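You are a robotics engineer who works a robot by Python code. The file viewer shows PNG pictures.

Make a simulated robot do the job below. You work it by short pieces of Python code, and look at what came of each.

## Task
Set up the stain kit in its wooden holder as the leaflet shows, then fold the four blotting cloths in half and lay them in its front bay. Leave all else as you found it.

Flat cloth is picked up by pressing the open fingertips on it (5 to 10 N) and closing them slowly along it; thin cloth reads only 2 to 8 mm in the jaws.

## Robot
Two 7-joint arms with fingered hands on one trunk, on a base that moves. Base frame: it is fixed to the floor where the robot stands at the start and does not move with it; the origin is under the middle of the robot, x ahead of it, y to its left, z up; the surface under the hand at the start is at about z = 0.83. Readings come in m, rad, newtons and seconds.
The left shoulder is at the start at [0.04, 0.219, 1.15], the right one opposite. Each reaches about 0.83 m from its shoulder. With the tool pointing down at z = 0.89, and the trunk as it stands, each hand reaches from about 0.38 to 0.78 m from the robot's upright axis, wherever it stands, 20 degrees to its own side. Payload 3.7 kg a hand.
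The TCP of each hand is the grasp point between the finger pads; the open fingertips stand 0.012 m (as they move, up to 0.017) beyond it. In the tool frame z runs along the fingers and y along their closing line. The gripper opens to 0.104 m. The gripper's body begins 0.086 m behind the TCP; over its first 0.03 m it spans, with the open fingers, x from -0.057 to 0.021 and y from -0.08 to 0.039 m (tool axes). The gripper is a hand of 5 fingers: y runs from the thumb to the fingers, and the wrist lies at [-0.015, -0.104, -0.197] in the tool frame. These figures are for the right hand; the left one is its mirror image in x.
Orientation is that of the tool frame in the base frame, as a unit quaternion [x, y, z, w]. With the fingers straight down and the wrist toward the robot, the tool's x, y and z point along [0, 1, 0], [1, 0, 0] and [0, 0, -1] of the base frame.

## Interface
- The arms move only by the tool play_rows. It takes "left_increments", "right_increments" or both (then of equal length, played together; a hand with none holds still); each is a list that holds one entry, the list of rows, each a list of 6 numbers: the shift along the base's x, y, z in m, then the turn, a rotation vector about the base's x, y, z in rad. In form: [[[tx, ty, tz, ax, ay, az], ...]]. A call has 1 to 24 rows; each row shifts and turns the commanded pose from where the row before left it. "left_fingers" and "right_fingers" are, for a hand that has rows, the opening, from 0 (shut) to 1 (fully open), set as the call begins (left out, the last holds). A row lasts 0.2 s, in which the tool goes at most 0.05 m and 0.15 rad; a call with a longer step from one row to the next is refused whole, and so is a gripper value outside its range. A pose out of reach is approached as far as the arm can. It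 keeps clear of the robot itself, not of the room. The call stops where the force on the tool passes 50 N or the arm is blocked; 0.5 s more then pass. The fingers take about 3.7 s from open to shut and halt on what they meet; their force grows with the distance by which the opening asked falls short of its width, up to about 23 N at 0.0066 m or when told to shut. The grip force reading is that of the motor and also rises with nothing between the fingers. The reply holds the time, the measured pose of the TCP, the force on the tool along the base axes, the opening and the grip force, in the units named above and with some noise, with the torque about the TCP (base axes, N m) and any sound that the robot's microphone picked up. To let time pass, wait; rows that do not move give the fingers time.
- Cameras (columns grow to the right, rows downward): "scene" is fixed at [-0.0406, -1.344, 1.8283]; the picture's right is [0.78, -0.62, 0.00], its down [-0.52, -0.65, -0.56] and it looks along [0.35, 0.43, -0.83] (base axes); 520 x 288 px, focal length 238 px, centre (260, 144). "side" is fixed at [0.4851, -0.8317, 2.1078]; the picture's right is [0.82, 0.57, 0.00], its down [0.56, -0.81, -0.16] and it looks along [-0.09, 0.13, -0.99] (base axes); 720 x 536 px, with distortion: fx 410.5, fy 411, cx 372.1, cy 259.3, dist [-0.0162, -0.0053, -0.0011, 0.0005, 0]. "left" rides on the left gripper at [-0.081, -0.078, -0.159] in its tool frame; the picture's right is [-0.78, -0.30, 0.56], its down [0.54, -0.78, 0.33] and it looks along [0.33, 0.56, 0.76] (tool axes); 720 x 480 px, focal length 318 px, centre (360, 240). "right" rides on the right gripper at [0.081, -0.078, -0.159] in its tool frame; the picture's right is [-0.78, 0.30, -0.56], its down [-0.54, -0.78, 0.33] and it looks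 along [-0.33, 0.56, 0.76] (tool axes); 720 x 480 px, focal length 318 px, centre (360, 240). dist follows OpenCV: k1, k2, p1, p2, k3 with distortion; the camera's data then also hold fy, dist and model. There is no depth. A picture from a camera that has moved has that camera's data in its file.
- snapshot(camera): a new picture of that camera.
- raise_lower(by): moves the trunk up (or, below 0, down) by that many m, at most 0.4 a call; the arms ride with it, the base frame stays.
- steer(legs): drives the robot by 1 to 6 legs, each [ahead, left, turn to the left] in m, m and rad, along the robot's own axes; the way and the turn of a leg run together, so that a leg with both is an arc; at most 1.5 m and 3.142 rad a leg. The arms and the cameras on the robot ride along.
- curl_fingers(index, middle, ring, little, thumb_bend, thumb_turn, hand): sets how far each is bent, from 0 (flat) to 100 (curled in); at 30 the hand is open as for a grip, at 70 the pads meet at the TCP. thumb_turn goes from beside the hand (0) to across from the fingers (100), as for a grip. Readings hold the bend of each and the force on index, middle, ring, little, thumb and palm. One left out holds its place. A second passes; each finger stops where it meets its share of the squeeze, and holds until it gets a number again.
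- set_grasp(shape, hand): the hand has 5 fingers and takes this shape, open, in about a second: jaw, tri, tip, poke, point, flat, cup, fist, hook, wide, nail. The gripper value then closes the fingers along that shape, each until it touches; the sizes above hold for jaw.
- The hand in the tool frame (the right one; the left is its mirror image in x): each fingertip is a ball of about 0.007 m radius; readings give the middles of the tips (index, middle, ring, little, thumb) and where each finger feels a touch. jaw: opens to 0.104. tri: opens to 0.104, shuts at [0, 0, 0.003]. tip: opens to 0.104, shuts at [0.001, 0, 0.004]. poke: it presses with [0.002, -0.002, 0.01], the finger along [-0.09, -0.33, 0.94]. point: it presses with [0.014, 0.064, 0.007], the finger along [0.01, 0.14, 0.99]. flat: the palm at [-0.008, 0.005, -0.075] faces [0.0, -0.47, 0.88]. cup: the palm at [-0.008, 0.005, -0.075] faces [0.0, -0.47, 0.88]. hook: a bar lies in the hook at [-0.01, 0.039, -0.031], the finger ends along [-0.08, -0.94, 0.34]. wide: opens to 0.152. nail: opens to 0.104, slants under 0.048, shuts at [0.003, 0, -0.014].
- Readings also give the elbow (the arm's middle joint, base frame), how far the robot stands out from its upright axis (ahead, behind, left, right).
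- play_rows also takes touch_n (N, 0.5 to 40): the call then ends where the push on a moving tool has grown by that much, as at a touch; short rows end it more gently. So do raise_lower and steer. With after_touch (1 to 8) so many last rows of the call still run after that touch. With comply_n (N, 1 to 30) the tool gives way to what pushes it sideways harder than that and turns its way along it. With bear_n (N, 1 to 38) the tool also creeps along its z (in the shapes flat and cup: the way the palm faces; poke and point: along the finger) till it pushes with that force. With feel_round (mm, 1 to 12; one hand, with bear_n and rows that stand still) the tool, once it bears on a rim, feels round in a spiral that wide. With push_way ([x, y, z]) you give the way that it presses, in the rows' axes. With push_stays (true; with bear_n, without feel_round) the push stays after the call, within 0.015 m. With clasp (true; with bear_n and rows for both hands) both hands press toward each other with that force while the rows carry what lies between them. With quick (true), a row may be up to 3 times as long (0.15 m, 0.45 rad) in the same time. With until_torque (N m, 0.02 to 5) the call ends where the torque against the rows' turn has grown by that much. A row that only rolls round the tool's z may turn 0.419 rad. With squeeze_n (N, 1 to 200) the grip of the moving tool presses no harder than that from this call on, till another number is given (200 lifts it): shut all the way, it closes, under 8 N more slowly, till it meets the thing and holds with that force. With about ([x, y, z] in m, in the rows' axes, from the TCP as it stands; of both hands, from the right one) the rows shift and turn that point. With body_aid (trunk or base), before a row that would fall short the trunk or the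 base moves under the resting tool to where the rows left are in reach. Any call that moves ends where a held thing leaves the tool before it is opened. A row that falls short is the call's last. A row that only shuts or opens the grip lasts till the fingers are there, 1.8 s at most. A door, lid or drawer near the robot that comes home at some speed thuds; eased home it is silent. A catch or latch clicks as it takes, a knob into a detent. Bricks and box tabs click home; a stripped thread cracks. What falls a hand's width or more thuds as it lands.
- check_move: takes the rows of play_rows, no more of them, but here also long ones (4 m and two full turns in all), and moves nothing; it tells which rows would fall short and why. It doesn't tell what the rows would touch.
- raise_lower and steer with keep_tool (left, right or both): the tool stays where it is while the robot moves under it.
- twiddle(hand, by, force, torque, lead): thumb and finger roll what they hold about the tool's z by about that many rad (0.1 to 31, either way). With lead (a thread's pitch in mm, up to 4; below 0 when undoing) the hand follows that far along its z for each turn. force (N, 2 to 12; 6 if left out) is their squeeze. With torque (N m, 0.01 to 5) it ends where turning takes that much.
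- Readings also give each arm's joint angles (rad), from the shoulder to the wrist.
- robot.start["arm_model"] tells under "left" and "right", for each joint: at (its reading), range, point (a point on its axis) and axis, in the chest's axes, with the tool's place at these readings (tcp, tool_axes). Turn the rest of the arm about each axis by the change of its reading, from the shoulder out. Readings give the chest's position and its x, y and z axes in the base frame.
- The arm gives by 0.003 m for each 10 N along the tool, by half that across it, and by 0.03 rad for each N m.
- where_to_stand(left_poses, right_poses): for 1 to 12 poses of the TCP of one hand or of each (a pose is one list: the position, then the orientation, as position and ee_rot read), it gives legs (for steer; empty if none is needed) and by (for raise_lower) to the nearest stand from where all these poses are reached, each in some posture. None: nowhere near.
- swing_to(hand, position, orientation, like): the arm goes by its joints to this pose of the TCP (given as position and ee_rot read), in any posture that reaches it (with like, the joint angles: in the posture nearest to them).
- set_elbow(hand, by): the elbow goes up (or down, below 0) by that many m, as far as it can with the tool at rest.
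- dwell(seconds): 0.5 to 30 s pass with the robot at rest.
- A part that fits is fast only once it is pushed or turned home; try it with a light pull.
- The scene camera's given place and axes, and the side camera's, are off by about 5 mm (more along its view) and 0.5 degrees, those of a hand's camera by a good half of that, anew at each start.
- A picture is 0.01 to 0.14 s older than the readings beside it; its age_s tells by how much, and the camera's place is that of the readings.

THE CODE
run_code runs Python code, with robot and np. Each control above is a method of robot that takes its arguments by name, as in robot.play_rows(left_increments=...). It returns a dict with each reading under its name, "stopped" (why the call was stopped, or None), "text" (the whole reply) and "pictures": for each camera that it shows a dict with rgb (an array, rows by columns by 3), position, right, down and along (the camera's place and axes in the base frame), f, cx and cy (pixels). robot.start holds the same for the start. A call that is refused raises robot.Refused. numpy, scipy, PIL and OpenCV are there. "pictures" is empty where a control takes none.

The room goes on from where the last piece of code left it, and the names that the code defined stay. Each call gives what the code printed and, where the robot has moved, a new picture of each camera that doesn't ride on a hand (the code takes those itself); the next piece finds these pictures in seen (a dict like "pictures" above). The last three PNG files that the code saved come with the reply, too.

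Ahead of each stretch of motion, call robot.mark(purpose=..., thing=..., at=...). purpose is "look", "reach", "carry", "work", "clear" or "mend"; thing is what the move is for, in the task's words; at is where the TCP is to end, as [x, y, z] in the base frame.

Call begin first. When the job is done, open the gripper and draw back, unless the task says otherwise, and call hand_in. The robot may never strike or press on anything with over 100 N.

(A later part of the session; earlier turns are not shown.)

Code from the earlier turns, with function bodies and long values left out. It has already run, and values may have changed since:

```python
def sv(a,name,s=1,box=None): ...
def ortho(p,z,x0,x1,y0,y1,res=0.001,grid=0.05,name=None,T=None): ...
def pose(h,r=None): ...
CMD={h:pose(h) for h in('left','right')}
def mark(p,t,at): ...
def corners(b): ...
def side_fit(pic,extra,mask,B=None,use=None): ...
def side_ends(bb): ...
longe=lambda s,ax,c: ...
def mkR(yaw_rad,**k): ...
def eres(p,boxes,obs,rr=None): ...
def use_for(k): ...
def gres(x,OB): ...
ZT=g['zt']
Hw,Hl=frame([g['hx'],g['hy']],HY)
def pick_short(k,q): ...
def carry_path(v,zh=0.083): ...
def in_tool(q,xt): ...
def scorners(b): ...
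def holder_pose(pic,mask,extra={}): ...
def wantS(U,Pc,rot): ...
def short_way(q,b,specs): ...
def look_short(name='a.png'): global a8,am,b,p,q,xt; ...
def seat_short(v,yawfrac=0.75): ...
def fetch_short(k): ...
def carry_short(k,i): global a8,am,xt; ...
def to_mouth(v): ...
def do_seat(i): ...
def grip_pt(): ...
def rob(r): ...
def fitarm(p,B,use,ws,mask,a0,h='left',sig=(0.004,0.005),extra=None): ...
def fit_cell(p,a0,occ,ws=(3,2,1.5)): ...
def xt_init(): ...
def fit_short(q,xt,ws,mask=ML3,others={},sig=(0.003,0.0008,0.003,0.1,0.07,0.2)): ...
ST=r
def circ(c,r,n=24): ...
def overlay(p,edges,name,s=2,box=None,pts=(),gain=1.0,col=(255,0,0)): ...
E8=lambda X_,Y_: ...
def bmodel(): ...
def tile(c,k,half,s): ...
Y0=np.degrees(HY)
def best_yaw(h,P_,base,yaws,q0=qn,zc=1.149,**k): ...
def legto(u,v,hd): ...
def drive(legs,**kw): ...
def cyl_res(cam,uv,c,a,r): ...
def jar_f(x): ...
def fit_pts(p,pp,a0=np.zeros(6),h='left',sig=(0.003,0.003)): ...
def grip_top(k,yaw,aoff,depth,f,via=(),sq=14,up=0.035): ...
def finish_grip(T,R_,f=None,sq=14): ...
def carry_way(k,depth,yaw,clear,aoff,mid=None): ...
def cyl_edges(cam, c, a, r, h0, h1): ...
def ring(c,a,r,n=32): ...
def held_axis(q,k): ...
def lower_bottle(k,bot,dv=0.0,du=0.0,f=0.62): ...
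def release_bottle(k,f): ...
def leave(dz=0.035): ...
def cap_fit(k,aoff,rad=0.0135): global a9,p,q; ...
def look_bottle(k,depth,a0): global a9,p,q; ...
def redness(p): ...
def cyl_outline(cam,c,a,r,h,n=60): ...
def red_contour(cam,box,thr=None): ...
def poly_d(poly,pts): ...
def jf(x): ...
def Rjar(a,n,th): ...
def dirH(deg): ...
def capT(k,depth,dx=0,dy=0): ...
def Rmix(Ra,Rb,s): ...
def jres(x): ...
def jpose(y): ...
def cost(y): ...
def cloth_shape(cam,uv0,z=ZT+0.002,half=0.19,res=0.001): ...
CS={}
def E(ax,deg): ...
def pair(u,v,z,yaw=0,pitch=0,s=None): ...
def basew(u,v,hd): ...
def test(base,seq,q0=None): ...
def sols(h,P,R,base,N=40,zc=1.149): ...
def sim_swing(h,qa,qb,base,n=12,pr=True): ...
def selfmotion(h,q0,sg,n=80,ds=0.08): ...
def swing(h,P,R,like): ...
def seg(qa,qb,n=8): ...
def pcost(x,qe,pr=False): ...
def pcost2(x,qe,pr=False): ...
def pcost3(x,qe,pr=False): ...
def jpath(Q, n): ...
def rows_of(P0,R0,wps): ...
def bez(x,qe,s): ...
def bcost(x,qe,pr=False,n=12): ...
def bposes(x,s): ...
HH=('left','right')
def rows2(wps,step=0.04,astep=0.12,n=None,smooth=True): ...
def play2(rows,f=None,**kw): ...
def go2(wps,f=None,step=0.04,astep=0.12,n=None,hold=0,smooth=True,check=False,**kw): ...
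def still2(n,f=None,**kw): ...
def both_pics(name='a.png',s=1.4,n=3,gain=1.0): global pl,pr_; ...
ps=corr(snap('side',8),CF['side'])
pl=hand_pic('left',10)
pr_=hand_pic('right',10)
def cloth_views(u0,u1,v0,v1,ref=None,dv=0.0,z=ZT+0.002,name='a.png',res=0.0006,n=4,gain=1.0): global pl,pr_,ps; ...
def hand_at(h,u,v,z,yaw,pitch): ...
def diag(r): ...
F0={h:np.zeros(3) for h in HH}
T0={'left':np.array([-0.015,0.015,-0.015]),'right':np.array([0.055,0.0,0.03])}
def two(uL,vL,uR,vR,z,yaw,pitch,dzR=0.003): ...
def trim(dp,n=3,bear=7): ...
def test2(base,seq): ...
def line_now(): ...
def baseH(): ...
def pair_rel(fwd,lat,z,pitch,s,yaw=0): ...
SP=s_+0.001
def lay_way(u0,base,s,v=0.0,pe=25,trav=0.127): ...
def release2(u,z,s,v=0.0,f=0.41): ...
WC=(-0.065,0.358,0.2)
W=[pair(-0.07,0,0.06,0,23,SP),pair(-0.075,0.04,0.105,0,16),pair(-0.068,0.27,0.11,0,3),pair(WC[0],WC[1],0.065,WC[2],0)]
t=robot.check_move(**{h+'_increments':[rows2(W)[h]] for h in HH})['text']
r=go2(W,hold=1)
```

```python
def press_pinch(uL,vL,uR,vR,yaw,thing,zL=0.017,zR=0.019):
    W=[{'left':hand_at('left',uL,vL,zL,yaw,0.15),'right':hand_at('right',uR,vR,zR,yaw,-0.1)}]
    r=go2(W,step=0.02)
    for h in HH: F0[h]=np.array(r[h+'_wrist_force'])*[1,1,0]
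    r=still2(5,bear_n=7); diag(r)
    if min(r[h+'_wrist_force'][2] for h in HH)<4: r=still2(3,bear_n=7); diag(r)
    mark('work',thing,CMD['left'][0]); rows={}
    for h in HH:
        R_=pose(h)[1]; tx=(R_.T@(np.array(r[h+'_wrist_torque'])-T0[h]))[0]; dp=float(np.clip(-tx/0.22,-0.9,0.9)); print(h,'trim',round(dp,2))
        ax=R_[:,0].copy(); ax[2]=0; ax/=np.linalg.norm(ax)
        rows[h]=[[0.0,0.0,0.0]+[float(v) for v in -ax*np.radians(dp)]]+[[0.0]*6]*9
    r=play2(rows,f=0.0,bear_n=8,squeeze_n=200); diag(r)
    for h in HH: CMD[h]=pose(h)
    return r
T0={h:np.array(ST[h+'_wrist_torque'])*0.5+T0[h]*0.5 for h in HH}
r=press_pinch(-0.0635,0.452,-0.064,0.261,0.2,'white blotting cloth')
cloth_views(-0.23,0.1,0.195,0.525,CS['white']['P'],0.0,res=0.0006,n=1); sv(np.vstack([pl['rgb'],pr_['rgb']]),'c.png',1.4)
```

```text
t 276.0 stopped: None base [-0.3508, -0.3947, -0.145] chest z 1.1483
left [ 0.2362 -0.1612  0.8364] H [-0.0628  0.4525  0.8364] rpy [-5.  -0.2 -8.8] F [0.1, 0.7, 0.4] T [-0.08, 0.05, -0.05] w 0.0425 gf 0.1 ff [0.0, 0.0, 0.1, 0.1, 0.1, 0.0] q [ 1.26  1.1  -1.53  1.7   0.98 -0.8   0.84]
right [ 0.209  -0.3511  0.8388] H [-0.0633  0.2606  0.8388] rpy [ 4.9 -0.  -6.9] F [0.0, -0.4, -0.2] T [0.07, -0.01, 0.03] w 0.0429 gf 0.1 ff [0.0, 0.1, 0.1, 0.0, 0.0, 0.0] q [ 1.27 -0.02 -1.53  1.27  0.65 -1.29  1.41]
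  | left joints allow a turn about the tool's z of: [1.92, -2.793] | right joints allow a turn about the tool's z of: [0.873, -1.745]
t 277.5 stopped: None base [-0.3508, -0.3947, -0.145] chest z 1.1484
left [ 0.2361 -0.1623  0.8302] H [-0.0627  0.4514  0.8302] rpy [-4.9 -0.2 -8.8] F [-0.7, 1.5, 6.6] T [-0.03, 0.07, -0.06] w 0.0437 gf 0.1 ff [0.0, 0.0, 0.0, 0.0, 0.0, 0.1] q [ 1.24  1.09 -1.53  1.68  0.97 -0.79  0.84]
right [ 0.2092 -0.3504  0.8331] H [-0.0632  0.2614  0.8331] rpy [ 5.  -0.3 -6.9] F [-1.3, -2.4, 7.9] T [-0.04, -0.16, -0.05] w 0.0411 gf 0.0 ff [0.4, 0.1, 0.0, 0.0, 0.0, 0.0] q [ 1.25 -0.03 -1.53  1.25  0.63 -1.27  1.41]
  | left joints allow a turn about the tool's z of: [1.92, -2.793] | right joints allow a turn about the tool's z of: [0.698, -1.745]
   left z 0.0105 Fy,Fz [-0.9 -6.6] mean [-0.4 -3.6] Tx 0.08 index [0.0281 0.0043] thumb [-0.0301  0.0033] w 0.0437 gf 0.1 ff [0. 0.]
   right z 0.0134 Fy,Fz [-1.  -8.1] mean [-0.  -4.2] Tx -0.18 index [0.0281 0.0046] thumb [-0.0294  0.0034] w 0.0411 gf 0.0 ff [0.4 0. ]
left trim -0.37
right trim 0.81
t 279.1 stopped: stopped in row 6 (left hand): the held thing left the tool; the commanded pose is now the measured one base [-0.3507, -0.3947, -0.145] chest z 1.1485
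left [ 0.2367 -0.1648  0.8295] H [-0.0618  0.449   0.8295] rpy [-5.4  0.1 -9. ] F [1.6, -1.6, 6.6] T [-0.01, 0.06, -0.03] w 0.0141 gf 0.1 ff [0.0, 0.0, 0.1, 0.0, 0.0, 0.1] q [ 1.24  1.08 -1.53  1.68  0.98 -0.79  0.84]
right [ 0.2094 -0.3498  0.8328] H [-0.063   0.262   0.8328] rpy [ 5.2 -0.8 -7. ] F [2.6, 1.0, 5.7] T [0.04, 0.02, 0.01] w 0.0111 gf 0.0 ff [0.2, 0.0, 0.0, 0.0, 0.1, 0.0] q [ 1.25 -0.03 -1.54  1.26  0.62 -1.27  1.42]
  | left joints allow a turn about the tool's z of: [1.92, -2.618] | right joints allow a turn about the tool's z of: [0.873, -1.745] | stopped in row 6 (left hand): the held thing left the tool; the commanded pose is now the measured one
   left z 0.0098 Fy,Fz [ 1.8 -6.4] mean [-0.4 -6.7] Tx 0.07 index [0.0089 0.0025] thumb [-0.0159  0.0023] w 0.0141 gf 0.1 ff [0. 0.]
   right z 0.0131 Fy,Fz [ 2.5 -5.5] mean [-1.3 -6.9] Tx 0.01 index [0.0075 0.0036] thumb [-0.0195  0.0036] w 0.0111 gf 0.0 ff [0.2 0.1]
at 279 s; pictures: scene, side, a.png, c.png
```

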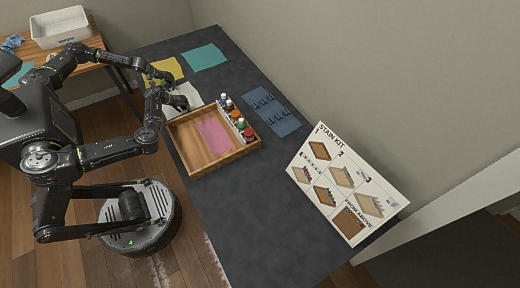

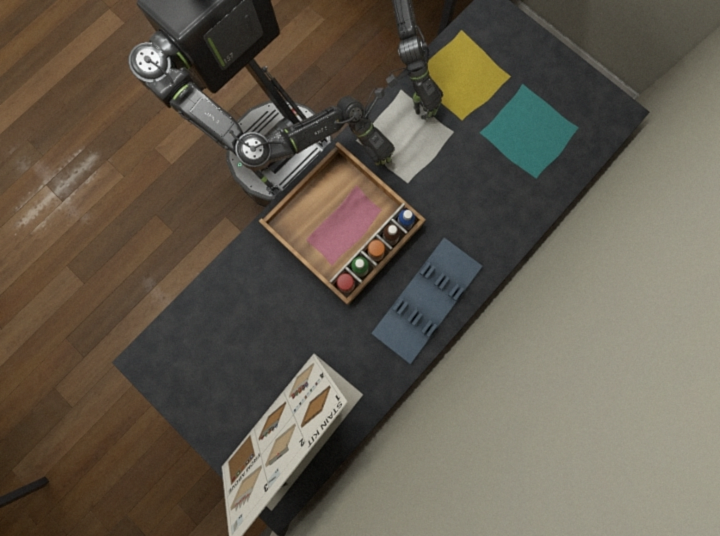

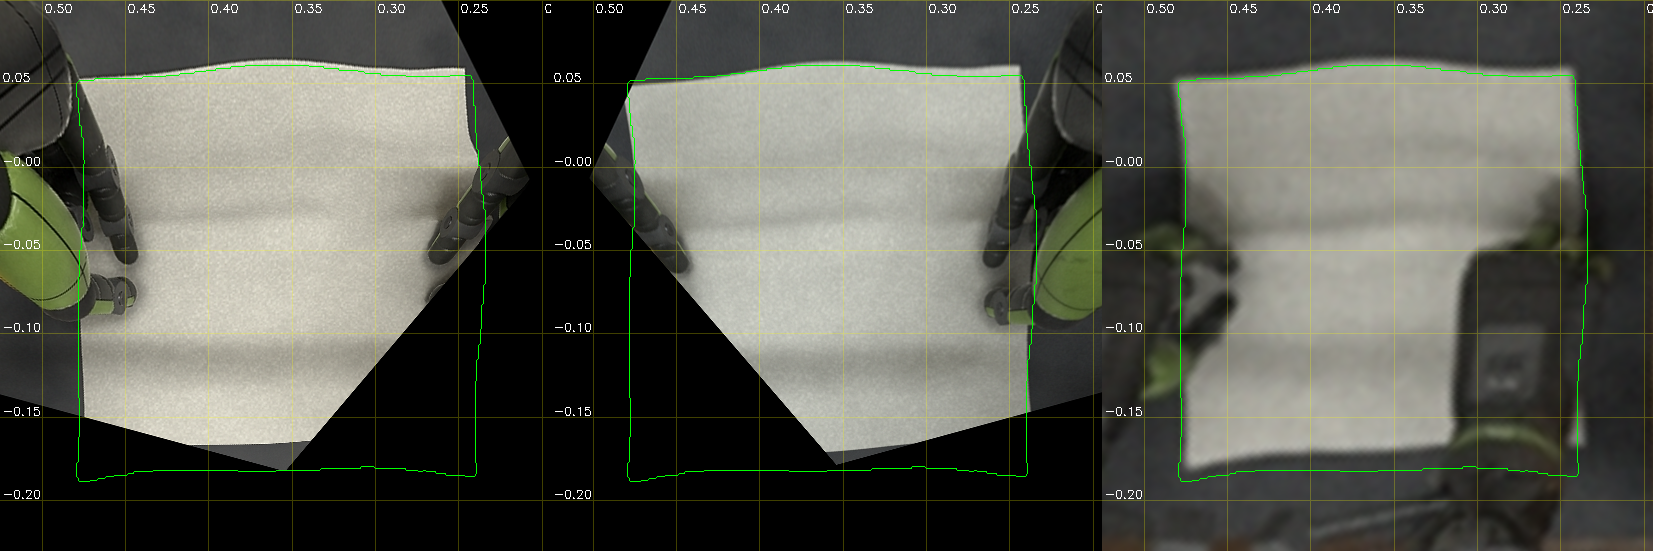

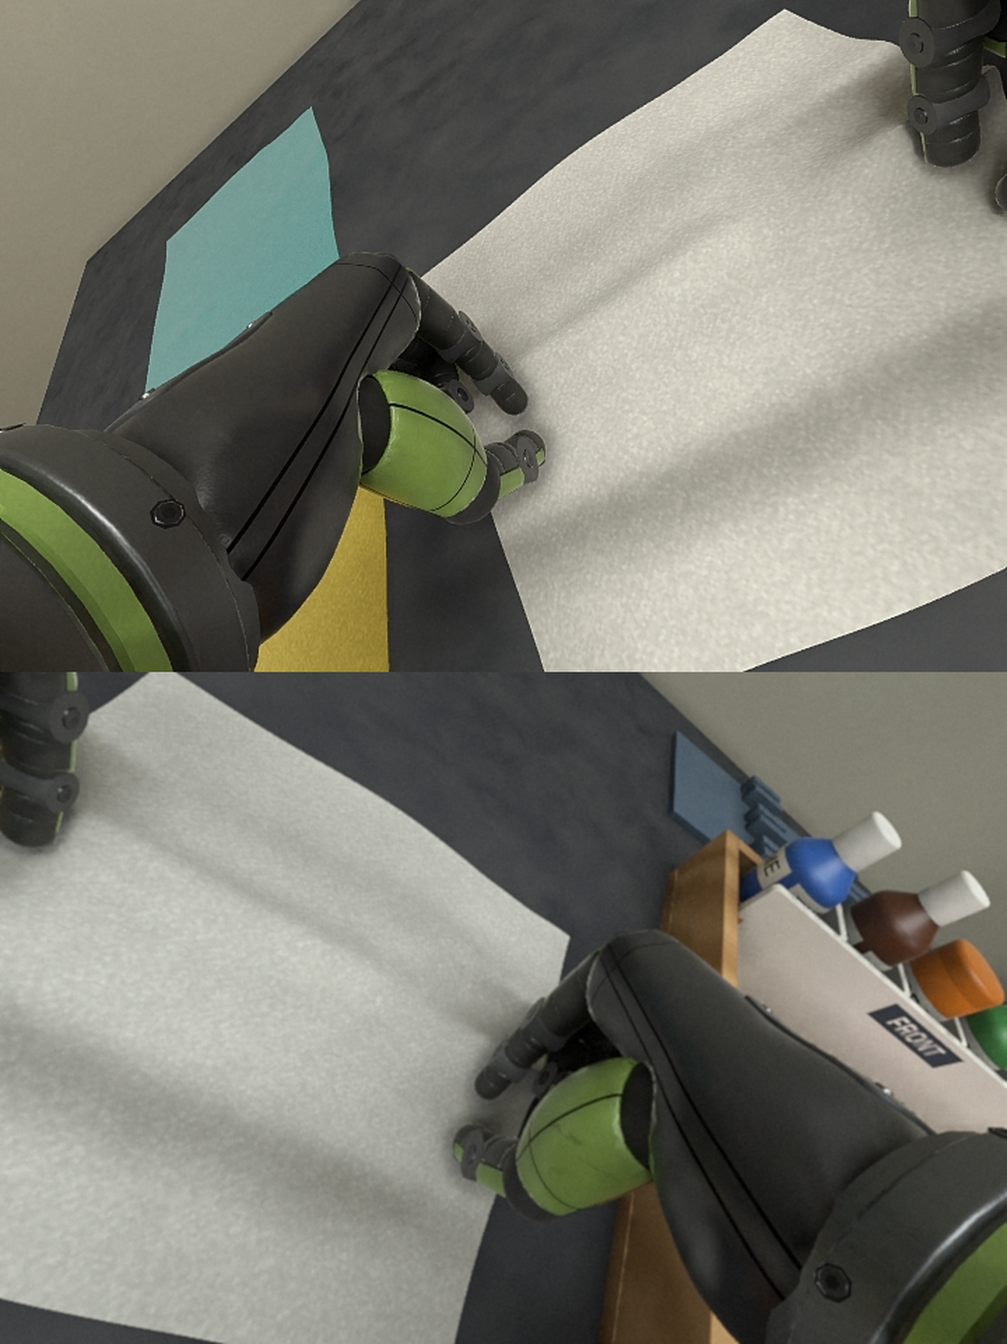

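```python
mark('mend','white blotting cloth',CMD['left'][0]+[-0.03,0,0.015])
rows={}
for h,dd in(('left',0.024),('right',0.033)):
    d=E('z',Y0)@[-dd,0,0]; ax=E('z',Y0)[:,1]
    rows[h]=[[0.0,0.0,0.0]+[float(v) for v in -ax*np.radians(3)]]+[[float(v) for v in d*s]+[0.0]*3 for s in(0.2,0.3,0.3,0.2)]
r=play2(rows,bear_n=4,squeeze_n=10); diag(r)
r=play2({h:[[0.0,0.0,0.008,0.0,0.0,0.0],[0.0,0.0,0.012,0.0,0.0,0.0]] for h in HH}); 
for h in HH: CMD[h]=pose(h)
cloth_views(-0.23,0.1,0.195,0.525,CS['white']['P'],0.0,res=0.0006,n=2); sv(np.vstack([pl['rgb'],pr_['rgb']]),'c.png',1.4)
```

```text
t 280.7 stopped: None base [-0.3507, -0.3947, -0.145] chest z 1.1485
left [ 0.213  -0.1605  0.8313] H [-0.0858  0.4499  0.8313] rpy [-5.5 -2.7 -9.1] F [1.1, -0.7, 5.5] T [-0.05, -0.02, -0.01] w 0.0 gf 0.0 ff [0.1, 0.1, 0.0, 0.0, 0.1, 0.1] q [ 1.2   1.17 -1.52  1.81  0.86 -0.76  0.94]
right [ 0.1767 -0.3455  0.8326] H [-0.096   0.2617  0.8326] rpy [ 5.1 -3.6 -7. ] F [3.1, 0.4, 4.2] T [0.02, 0.01, -0.02] w 0.0 gf 10.6 ff [0.1, 0.0, 0.0, 0.1, 0.0, 0.0] q [ 1.22  0.01 -1.56  1.44  0.52 -1.37  1.53]
  | left joints allow a turn about the tool's z of: [0.349, -2.618] | right joints allow a turn about the tool's z of: [0.873, -1.047]
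   left z 0.0116 Fy,Fz [ 1.5 -5.3] mean [ 1.5 -5.3] Tx -0.02 index [0.0046 0.0043] thumb [-0.0056  0.0043] w 0.0 gf 0.0 ff [0.1 0.1]
   right z 0.0129 Fy,Fz [ 3.2 -3.9] mean [ 3.2 -3.9] Tx -0.0 index [-0.0024  0.0016] thumb [-0.0109  0.0017] w 0.0 gf 10.6 ff [0.1 0. ]
t 281.8 stopped: None base [-0.3508, -0.3947, -0.145] chest z 1.1482
left [ 0.2111 -0.1595  0.8471] H [-0.0879  0.4507  0.8471] rpy [-5.3 -2.4 -9. ] F [-0.1, 0.9, -0.2] T [-0.13, -0.01, -0.06] w 0.0 gf 2.7 ff [0.1, 0.0, 0.1, 0.1, 0.0, 0.1] q [ 1.22  1.18 -1.5   1.84  0.9  -0.8   0.92]
right [ 0.1748 -0.3449  0.8491] H [-0.098   0.262   0.8491] rpy [ 4.9 -3.3 -7. ] F [0.1, -0.4, -0.2] T [0.06, 0.0, 0.03] w 0.0019 gf 3.0 ff [0.0, 0.0, 0.0, 0.0, 0.0, 0.0] q [ 1.24  0.01 -1.54  1.47  0.55 -1.41  1.52]
  | left joints allow a turn about the tool's z of: [0.349, -2.618] | right joints allow a turn about the tool's z of: [1.047, -2.269]
at 282 s; pictures: scene, side, a.png, c.png
```

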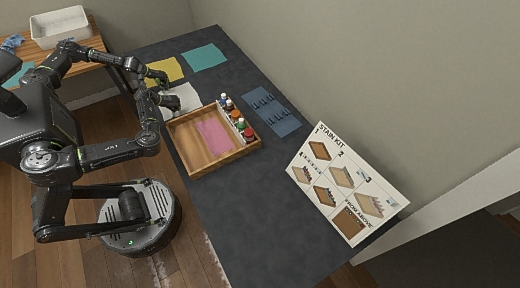

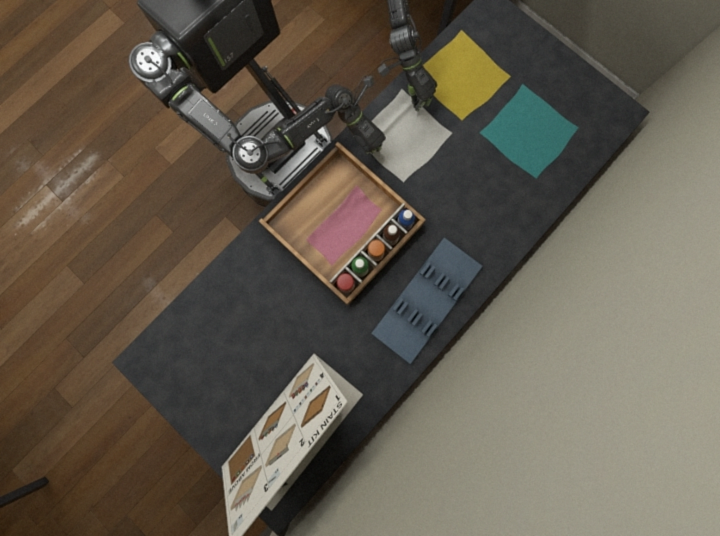

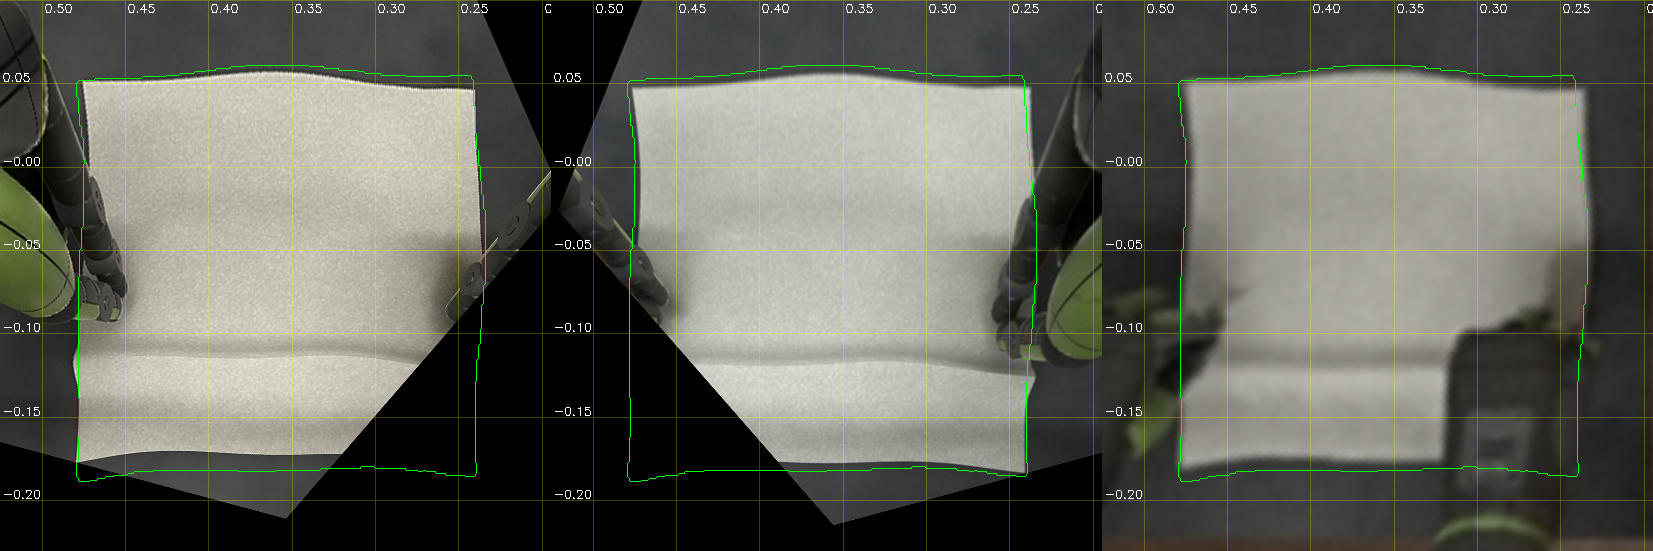

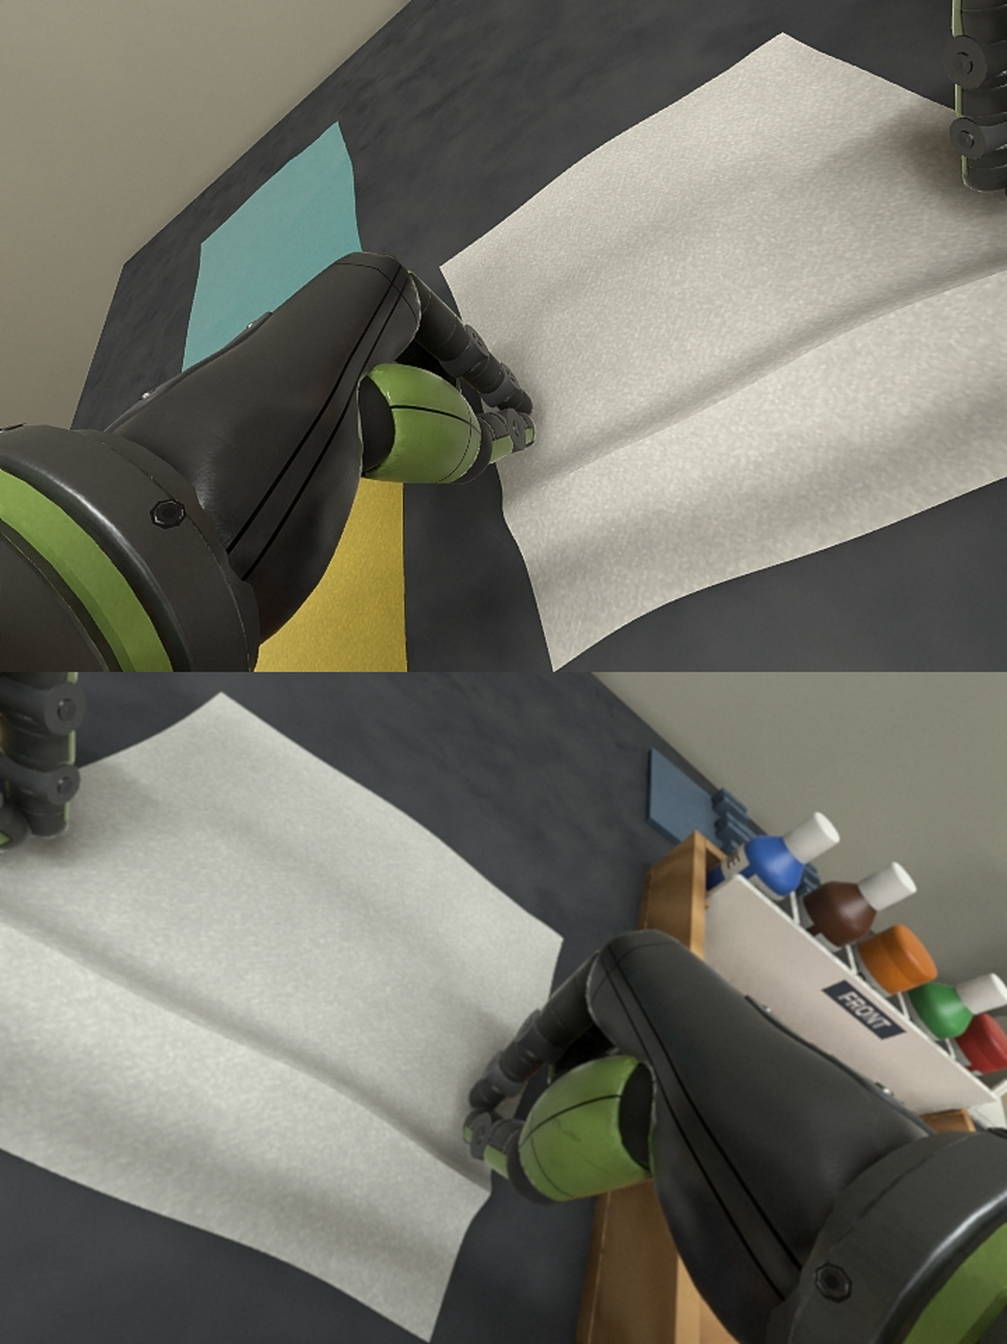

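```python
def txs(r):
    return {h:(pose(h,r)[1].T@(np.array(r[h+'_wrist_torque'])-T0[h]))[0] for h in HH}
T0={'left':np.array([-0.05,0.0,-0.03]),'right':np.array([0.055,0.0,0.03])}
W=[{'left':hand_at('left',-0.072,0.451,0.032,0.2,0.0),'right':hand_at('right',-0.077,0.261,0.034,0.2,0.2)},{'left':hand_at('left',-0.0665,0.451,0.016,0.2,0.0),'right':hand_at('right',-0.071,0.261,0.018,0.2,0.4)}]
mark('reach','white blotting cloth',W[-1]['left'][0])
r=go2(W,f=0.57,n=10,squeeze_n=200); diag(r)
r=still2(6,bear_n=10); diag(r)
tx=txs(r); print(tx)
if max(abs(v) for v in tx.values())>0.09:
    r=trim({h:float(np.clip(-tx[h]/0.3,-1,1)) for h in HH},n=2,bear=10); print(txs(r))
```

```text
t 284.3 stopped: None base [-0.3508, -0.3947, -0.145] chest z 1.1482
left [ 0.2329 -0.1623  0.836 ] H [-0.0659  0.4509  0.836 ] rpy [-5.2 -0.4 -8.7] F [-0.2, 0.1, 0.1] T [-0.02, -0.02, 0.0] w 0.0596 gf 0.0 ff [0.0, 0.0, 0.0, 0.1, 0.0, 0.0] q [ 1.23  1.1  -1.5   1.71  0.96 -0.81  0.85]
right [ 0.2015 -0.35    0.8382] H [-0.0708  0.2607  0.8382] rpy [ 5.1 -0.7 -6.7] F [0.1, -0.3, -0.1] T [0.06, 0.02, 0.03] w 0.0588 gf 0.1 ff [0.0, 0.0, 0.0, 0.1, 0.0, 0.1] q [ 1.24 -0.01 -1.51  1.32  0.6  -1.32  1.41]
  | left joints allow a turn about the tool's z of: [2.094, -2.793] | right joints allow a turn about the tool's z of: [0.873, -1.92]
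   left z 0.0163 Fy,Fz [-0.2 -0. ] mean [-0.2 -0. ] Tx -0.02 index [0.036  0.0039] thumb [-0.037   0.0026] w 0.0596 gf 0.0 ff [0. 0.]
   right z 0.0185 Fy,Fz [0.1 0.1] mean [0.1 0.1] Tx 0.02 index [0.0358 0.0043] thumb [-0.0381  0.0024] w 0.0588 gf 0.1 ff [0. 0.]
t 286.1 stopped: None base [-0.3508, -0.3947, -0.145] chest z 1.1483
left [ 0.233  -0.1635  0.8301] H [-0.0656  0.4497  0.8301] rpy [-4.9 -0.2 -8.7] F [-0.3, 1.2, 10.3] T [0.04, 0.32, -0.03] w 0.0607 gf 0.2 ff [0.0, 0.1, 0.1, 0.1, 0.1, 0.0] q [ 1.22  1.09 -1.5   1.69  0.96 -0.8   0.84]
right [ 0.2029 -0.3494  0.8329] H [-0.0695  0.2615  0.8329] rpy [ 5.1 -0.4 -6.6] F [-1.1, -2.7, 11.1] T [0.04, 0.09, 0.01] w 0.0622 gf 1.0 ff [0.0, 0.0, 0.0, 0.0, 0.6, 0.1] q [ 1.23 -0.02 -1.51  1.28  0.6  -1.3   1.4 ]
  | left joints allow a turn about the tool's z of: [2.094, -2.793] | right joints allow a turn about the tool's z of: [0.873, -1.92]
   left z 0.0104 Fy,Fz [ -0.4 -10.3] mean [-0.2 -7.5] Tx 0.33 index [0.0371 0.0041] thumb [-0.0378  0.0031] w 0.0607 gf 0.2 ff [0.  0.1]
   right z 0.0132 Fy,Fz [ -0.7 -11.3] mean [ 0.1 -7.9] Tx 0.09 index [0.0369 0.0039] thumb [-0.0381  0.0024] w 0.0622 gf 1.0 ff [0.  0.6]
{'left': np.float64(0.32874073029804024), 'right': np.float64(0.08555740302927957)}
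t 287.0 stopped: None base [-0.3509, -0.3946, -0.145] chest z 1.1483
left [ 0.2329 -0.1638  0.8301] H [-0.0657  0.4494  0.8301] rpy [-5.   0.1 -9. ] F [-0.2, 0.2, 8.0] T [0.01, -0.09, 0.0] w 0.0603 gf 0.1 ff [0.0, 0.0, 0.1, 0.0, 0.0, 0.0] q [ 1.22  1.09 -1.5   1.69  0.98 -0.8   0.83]
right [ 0.2005 -0.3474  0.8323] H [-0.0722  0.2631  0.8323] rpy [ 5.3  0.1 -6.7] F [-4.0, -0.4, 10.4] T [0.11, 0.29, 0.09] w 0.0389 gf 2.3 ff [0.1, 0.0, 0.0, 0.1, 0.2, 0.0] q [ 1.23 -0.03 -1.5   1.28  0.61 -1.3   1.4 ]
  | left joints allow a turn about the tool's z of: [1.92, -2.793] | right joints allow a turn about the tool's z of: [0.873, -1.92]
   left z 0.0104 Fy,Fz [-0.2 -7.9] mean [-0.2 -7.9] Tx -0.08 index [0.0371 0.0041] thumb [-0.0378  0.0031] w 0.0603 gf 0.1 ff [0. 0.]
   right z 0.0126 Fy,Fz [ -4.  -10.4] mean [ -4.  -10.4] Tx 0.3 index [0.0199 0.0027] thumb [-0.0309  0.0023] w 0.0389 gf 2.3 ff [0.1 0.2]
{'left': np.float64(-0.081830303744925), 'right': np.float64(0.2986910184696992)}
at 287 s; pictures: scene, side
```

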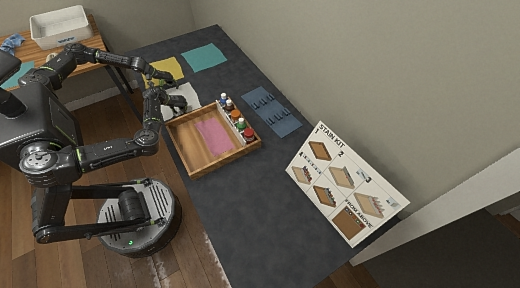

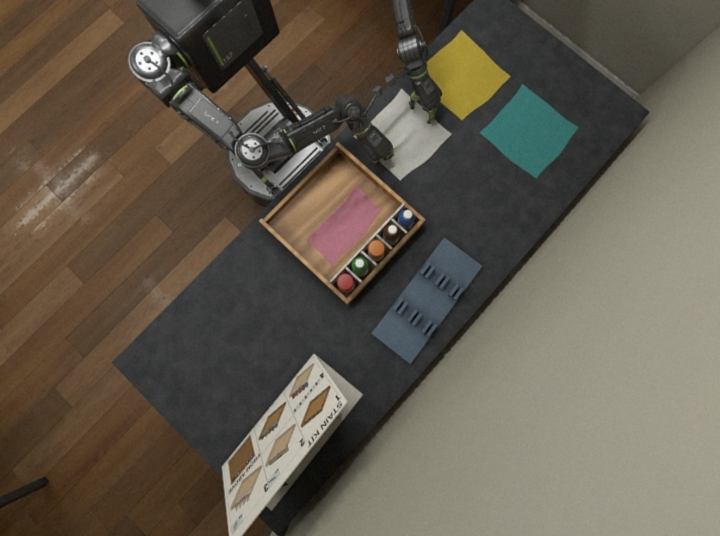

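```python
mark('work','white blotting cloth',CMD['left'][0]); rows={}
for h,dp in(('left',0.1),('right',-0.6)):
    ax=pose(h)[1][:,0].copy(); ax[2]=0; ax/=np.linalg.norm(ax)
    rows[h]=[[0.0,0.0,0.0]+[float(v) for v in -ax*np.radians(dp)]]+[[0.0]*6]*10
r=play2(rows,f=0.0,bear_n=10,squeeze_n=200); diag(r)
if r['stopped']: r=still2(4,f=0.0,bear_n=9); diag(r)
for h in HH: CMD[h]=pose(h)
cloth_views(-0.23,0.1,0.195,0.525,CS['white']['P'],0.0,res=0.0006,n=1); sv(np.vstack([pl['rgb'],pr_['rgb']]),'c.png',1.4)
```

```text
t 289.7 stopped: None base [-0.3508, -0.3947, -0.145] chest z 1.1486
left [ 0.2317 -0.1655  0.8283] H [-0.0666  0.4476  0.8283] rpy [-5.3  0.6 -9. ] F [-3.4, -1.6, 9.7] T [-0.04, 0.05, 0.03] w 0.0056 gf 22.9 ff [0.1, 0.0, 0.0, 0.1, 0.0, 0.0] q [ 1.22  1.08 -1.5   1.68  0.98 -0.81  0.83]
right [ 0.2016 -0.3473  0.8313] H [-0.0711  0.2634  0.8313] rpy [ 5.2 -0.  -6.5] F [-1.2, 1.5, 10.5] T [0.1, 0.02, 0.01] w 0.0104 gf 23.0 ff [0.0, 0.0, 0.0, 0.1, 0.0, 0.0] q [ 1.22 -0.03 -1.5   1.27  0.61 -1.3   1.4 ]
  | left joints allow a turn about the tool's z of: [1.92, -2.793] | right joints allow a turn about the tool's z of: [0.698, -1.745]
   left z 0.0086 Fy,Fz [-3.2 -9.4] mean [-2.7 -9.7] Tx 0.05 index [0.0015 0.0012] thumb [-0.0078  0.0008] w 0.0056 gf 22.9 ff [0.1 0. ]
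   right z 0.0116 Fy,Fz [ -1.4 -10.3] mean [-1.6 -9.4] Tx 0.02 index [0.0038 0.0005] thumb [-0.0096  0.001 ] w 0.0104 gf 23.0 ff [0. 0.]
at 290 s; pictures: scene, side, a.png, c.png
```

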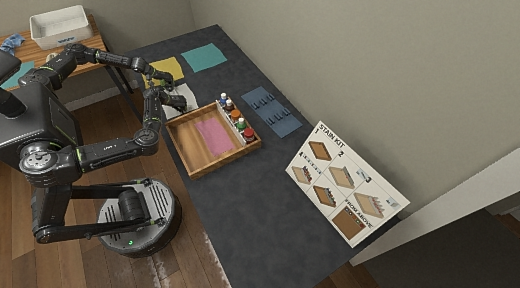

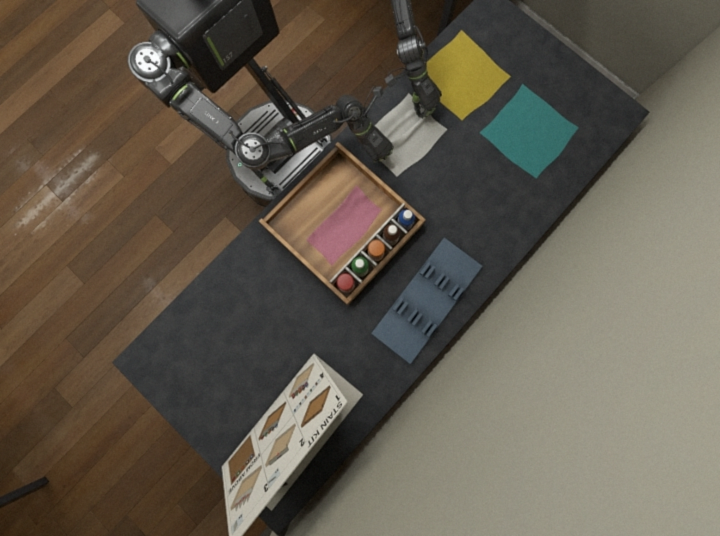

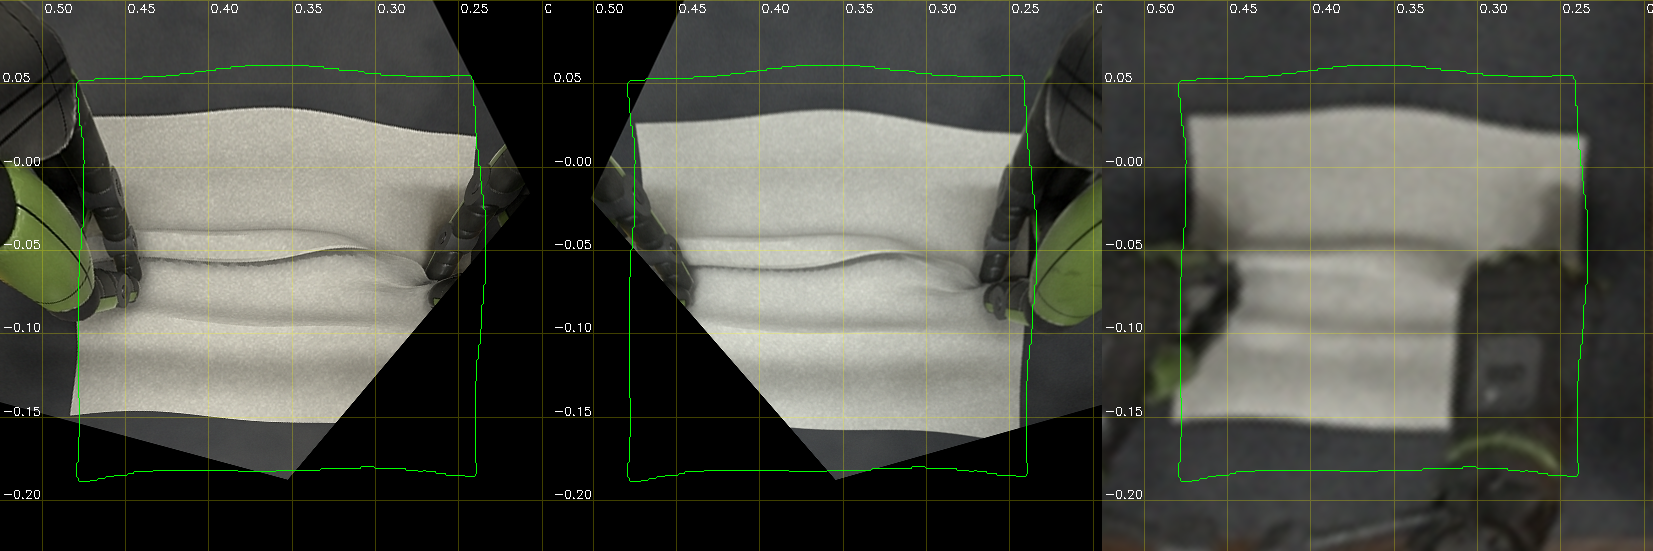

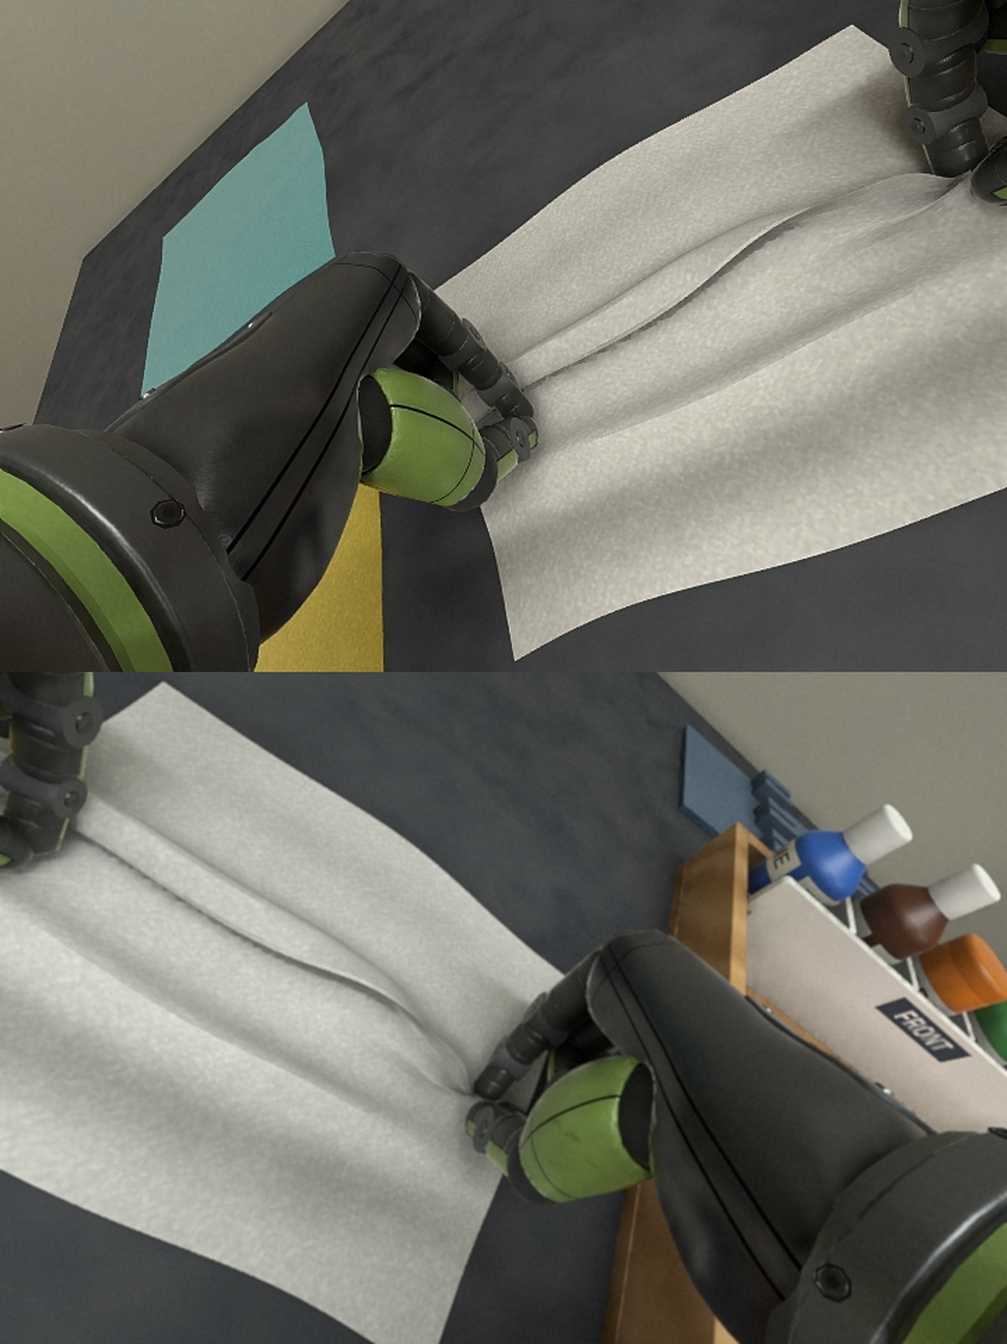

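```python
rows={h:[[0.0,0.0,dz,0.0,0.0,0.0] for dz in(0.004,0.006,0.008,0.008,0.006)] for h in HH}
r=play2(rows,squeeze_n=14); diag(r)
for h in HH: CMD[h]=pose(h)
both_pics(n=1)
```

```text
t 290.9 stopped: stopped in row 4 (left hand): the held thing left the tool; the commanded pose is now the measured one base [-0.3507, -0.3947, -0.145] chest z 1.1483
left [ 0.2321 -0.1633  0.8473] H [-0.0665  0.4498  0.8473] rpy [-5.   0.7 -8.9] F [0.0, 0.4, 0.0] T [-0.06, 0.01, -0.03] w 0.0 gf 4.2 ff [0.0, 0.0, 0.0, 0.1, 0.0, 0.1] q [ 1.24  1.1  -1.48  1.72  1.01 -0.86  0.81]
right [ 0.2021 -0.3486  0.8495] H [-0.0704  0.2622  0.8495] rpy [ 4.8  0.2 -6.6] F [0.3, 0.0, -0.3] T [0.02, 0.01, 0.01] w 0.0067 gf 13.7 ff [0.0, 0.0, 0.0, 0.0, 0.1, 0.1] q [ 1.25 -0.02 -1.48  1.31  0.63 -1.34  1.39]
  | left joints allow a turn about the tool's z of: [2.094, -2.793] | right joints allow a turn about the tool's z of: [0.873, -1.92] | stopped in row 4 (left hand): the held thing left the tool; the commanded pose is now the measured one
   left z 0.0276 Fy,Fz [-0.1  0. ] mean [-0.1  0. ] Tx 0.01 index [0.004  0.0048] thumb [-0.0081  0.0029] w 0.0 gf 4.2 ff [0. 0.]
   right z 0.0298 Fy,Fz [0.3 0.3] mean [0.3 0.3] Tx 0.0 index [0.0037 0.0015] thumb [-0.0096  0.0021] w 0.0067 gf 13.7 ff [0.  0.1]
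at 291 s; pictures: scene, side, a.png
```

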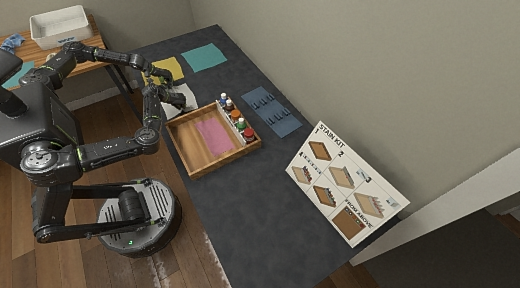

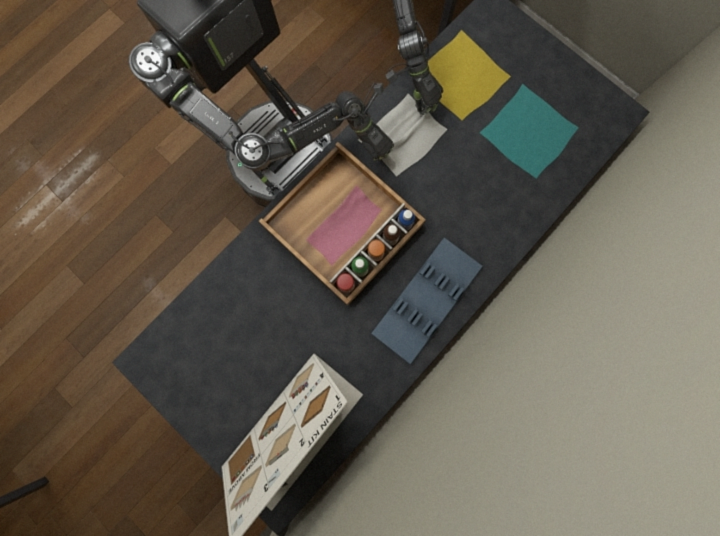

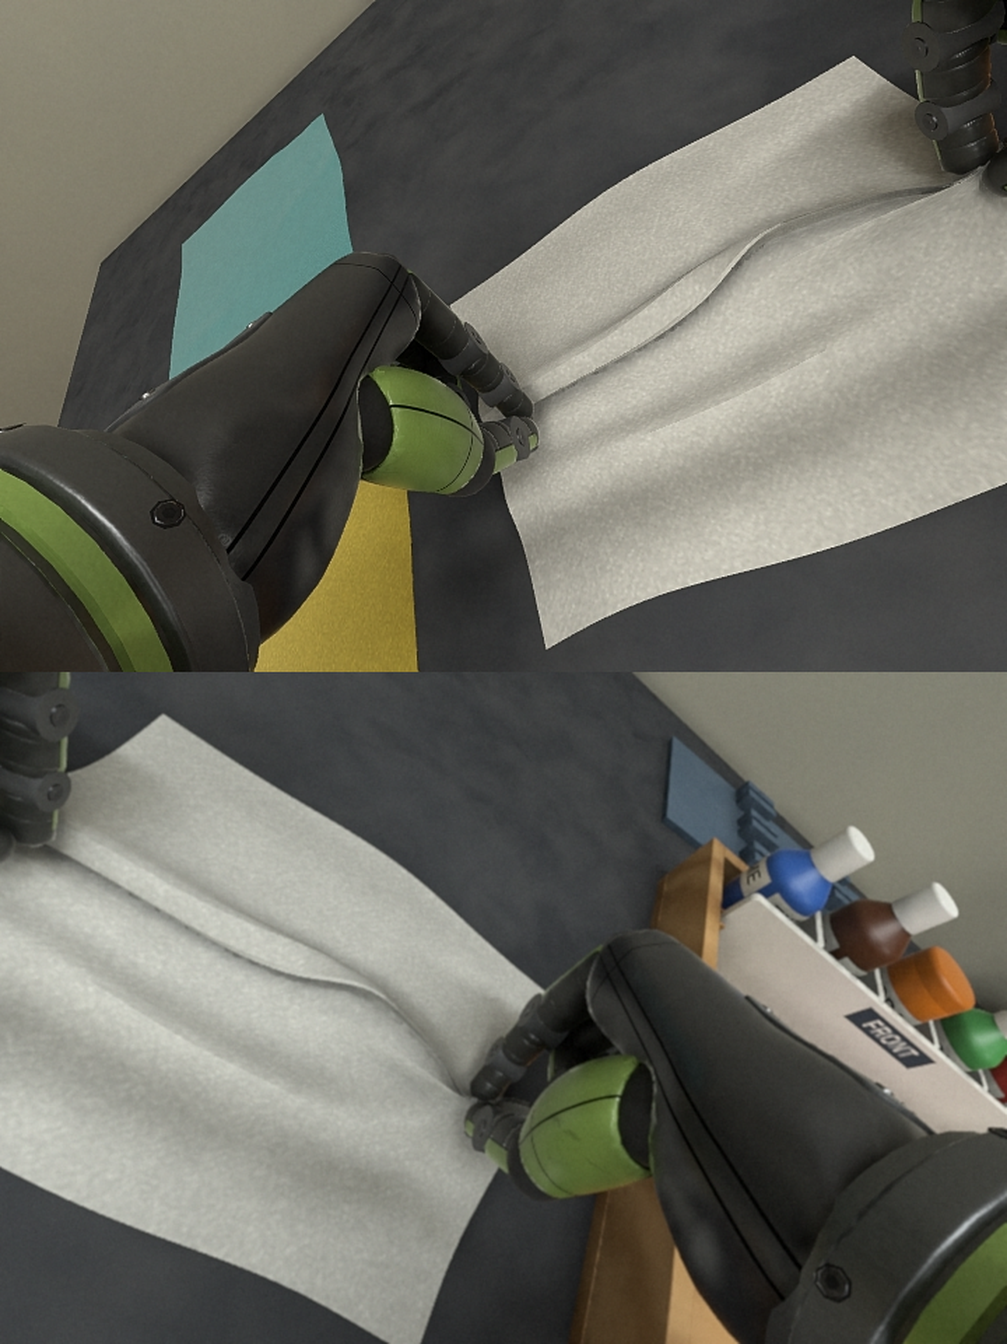

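```python
cloth_views(-0.2,0.08,0.22,0.5,None,0.0,z=ZT+0.003,res=0.0005,n=3,gain=1.15)
print(ST['left_fingertips'],ST['right_fingertips'])
```

```text
[[-0.0019, 0.004, 0.0048], [0.0082, -0.0043, -0.0513], [0.0251, -0.0069, -0.0588], [0.0359, -0.0093, -0.0635], [0.0012, -0.0081, 0.0029]] [[0.0027, 0.0037, 0.0015], [-0.009, -0.0022, -0.0587], [-0.0251, -0.0053, -0.065], [-0.0363, -0.0048, -0.0695], [0.0, -0.0096, 0.0021]]
at 292 s; pictures: a.png
```

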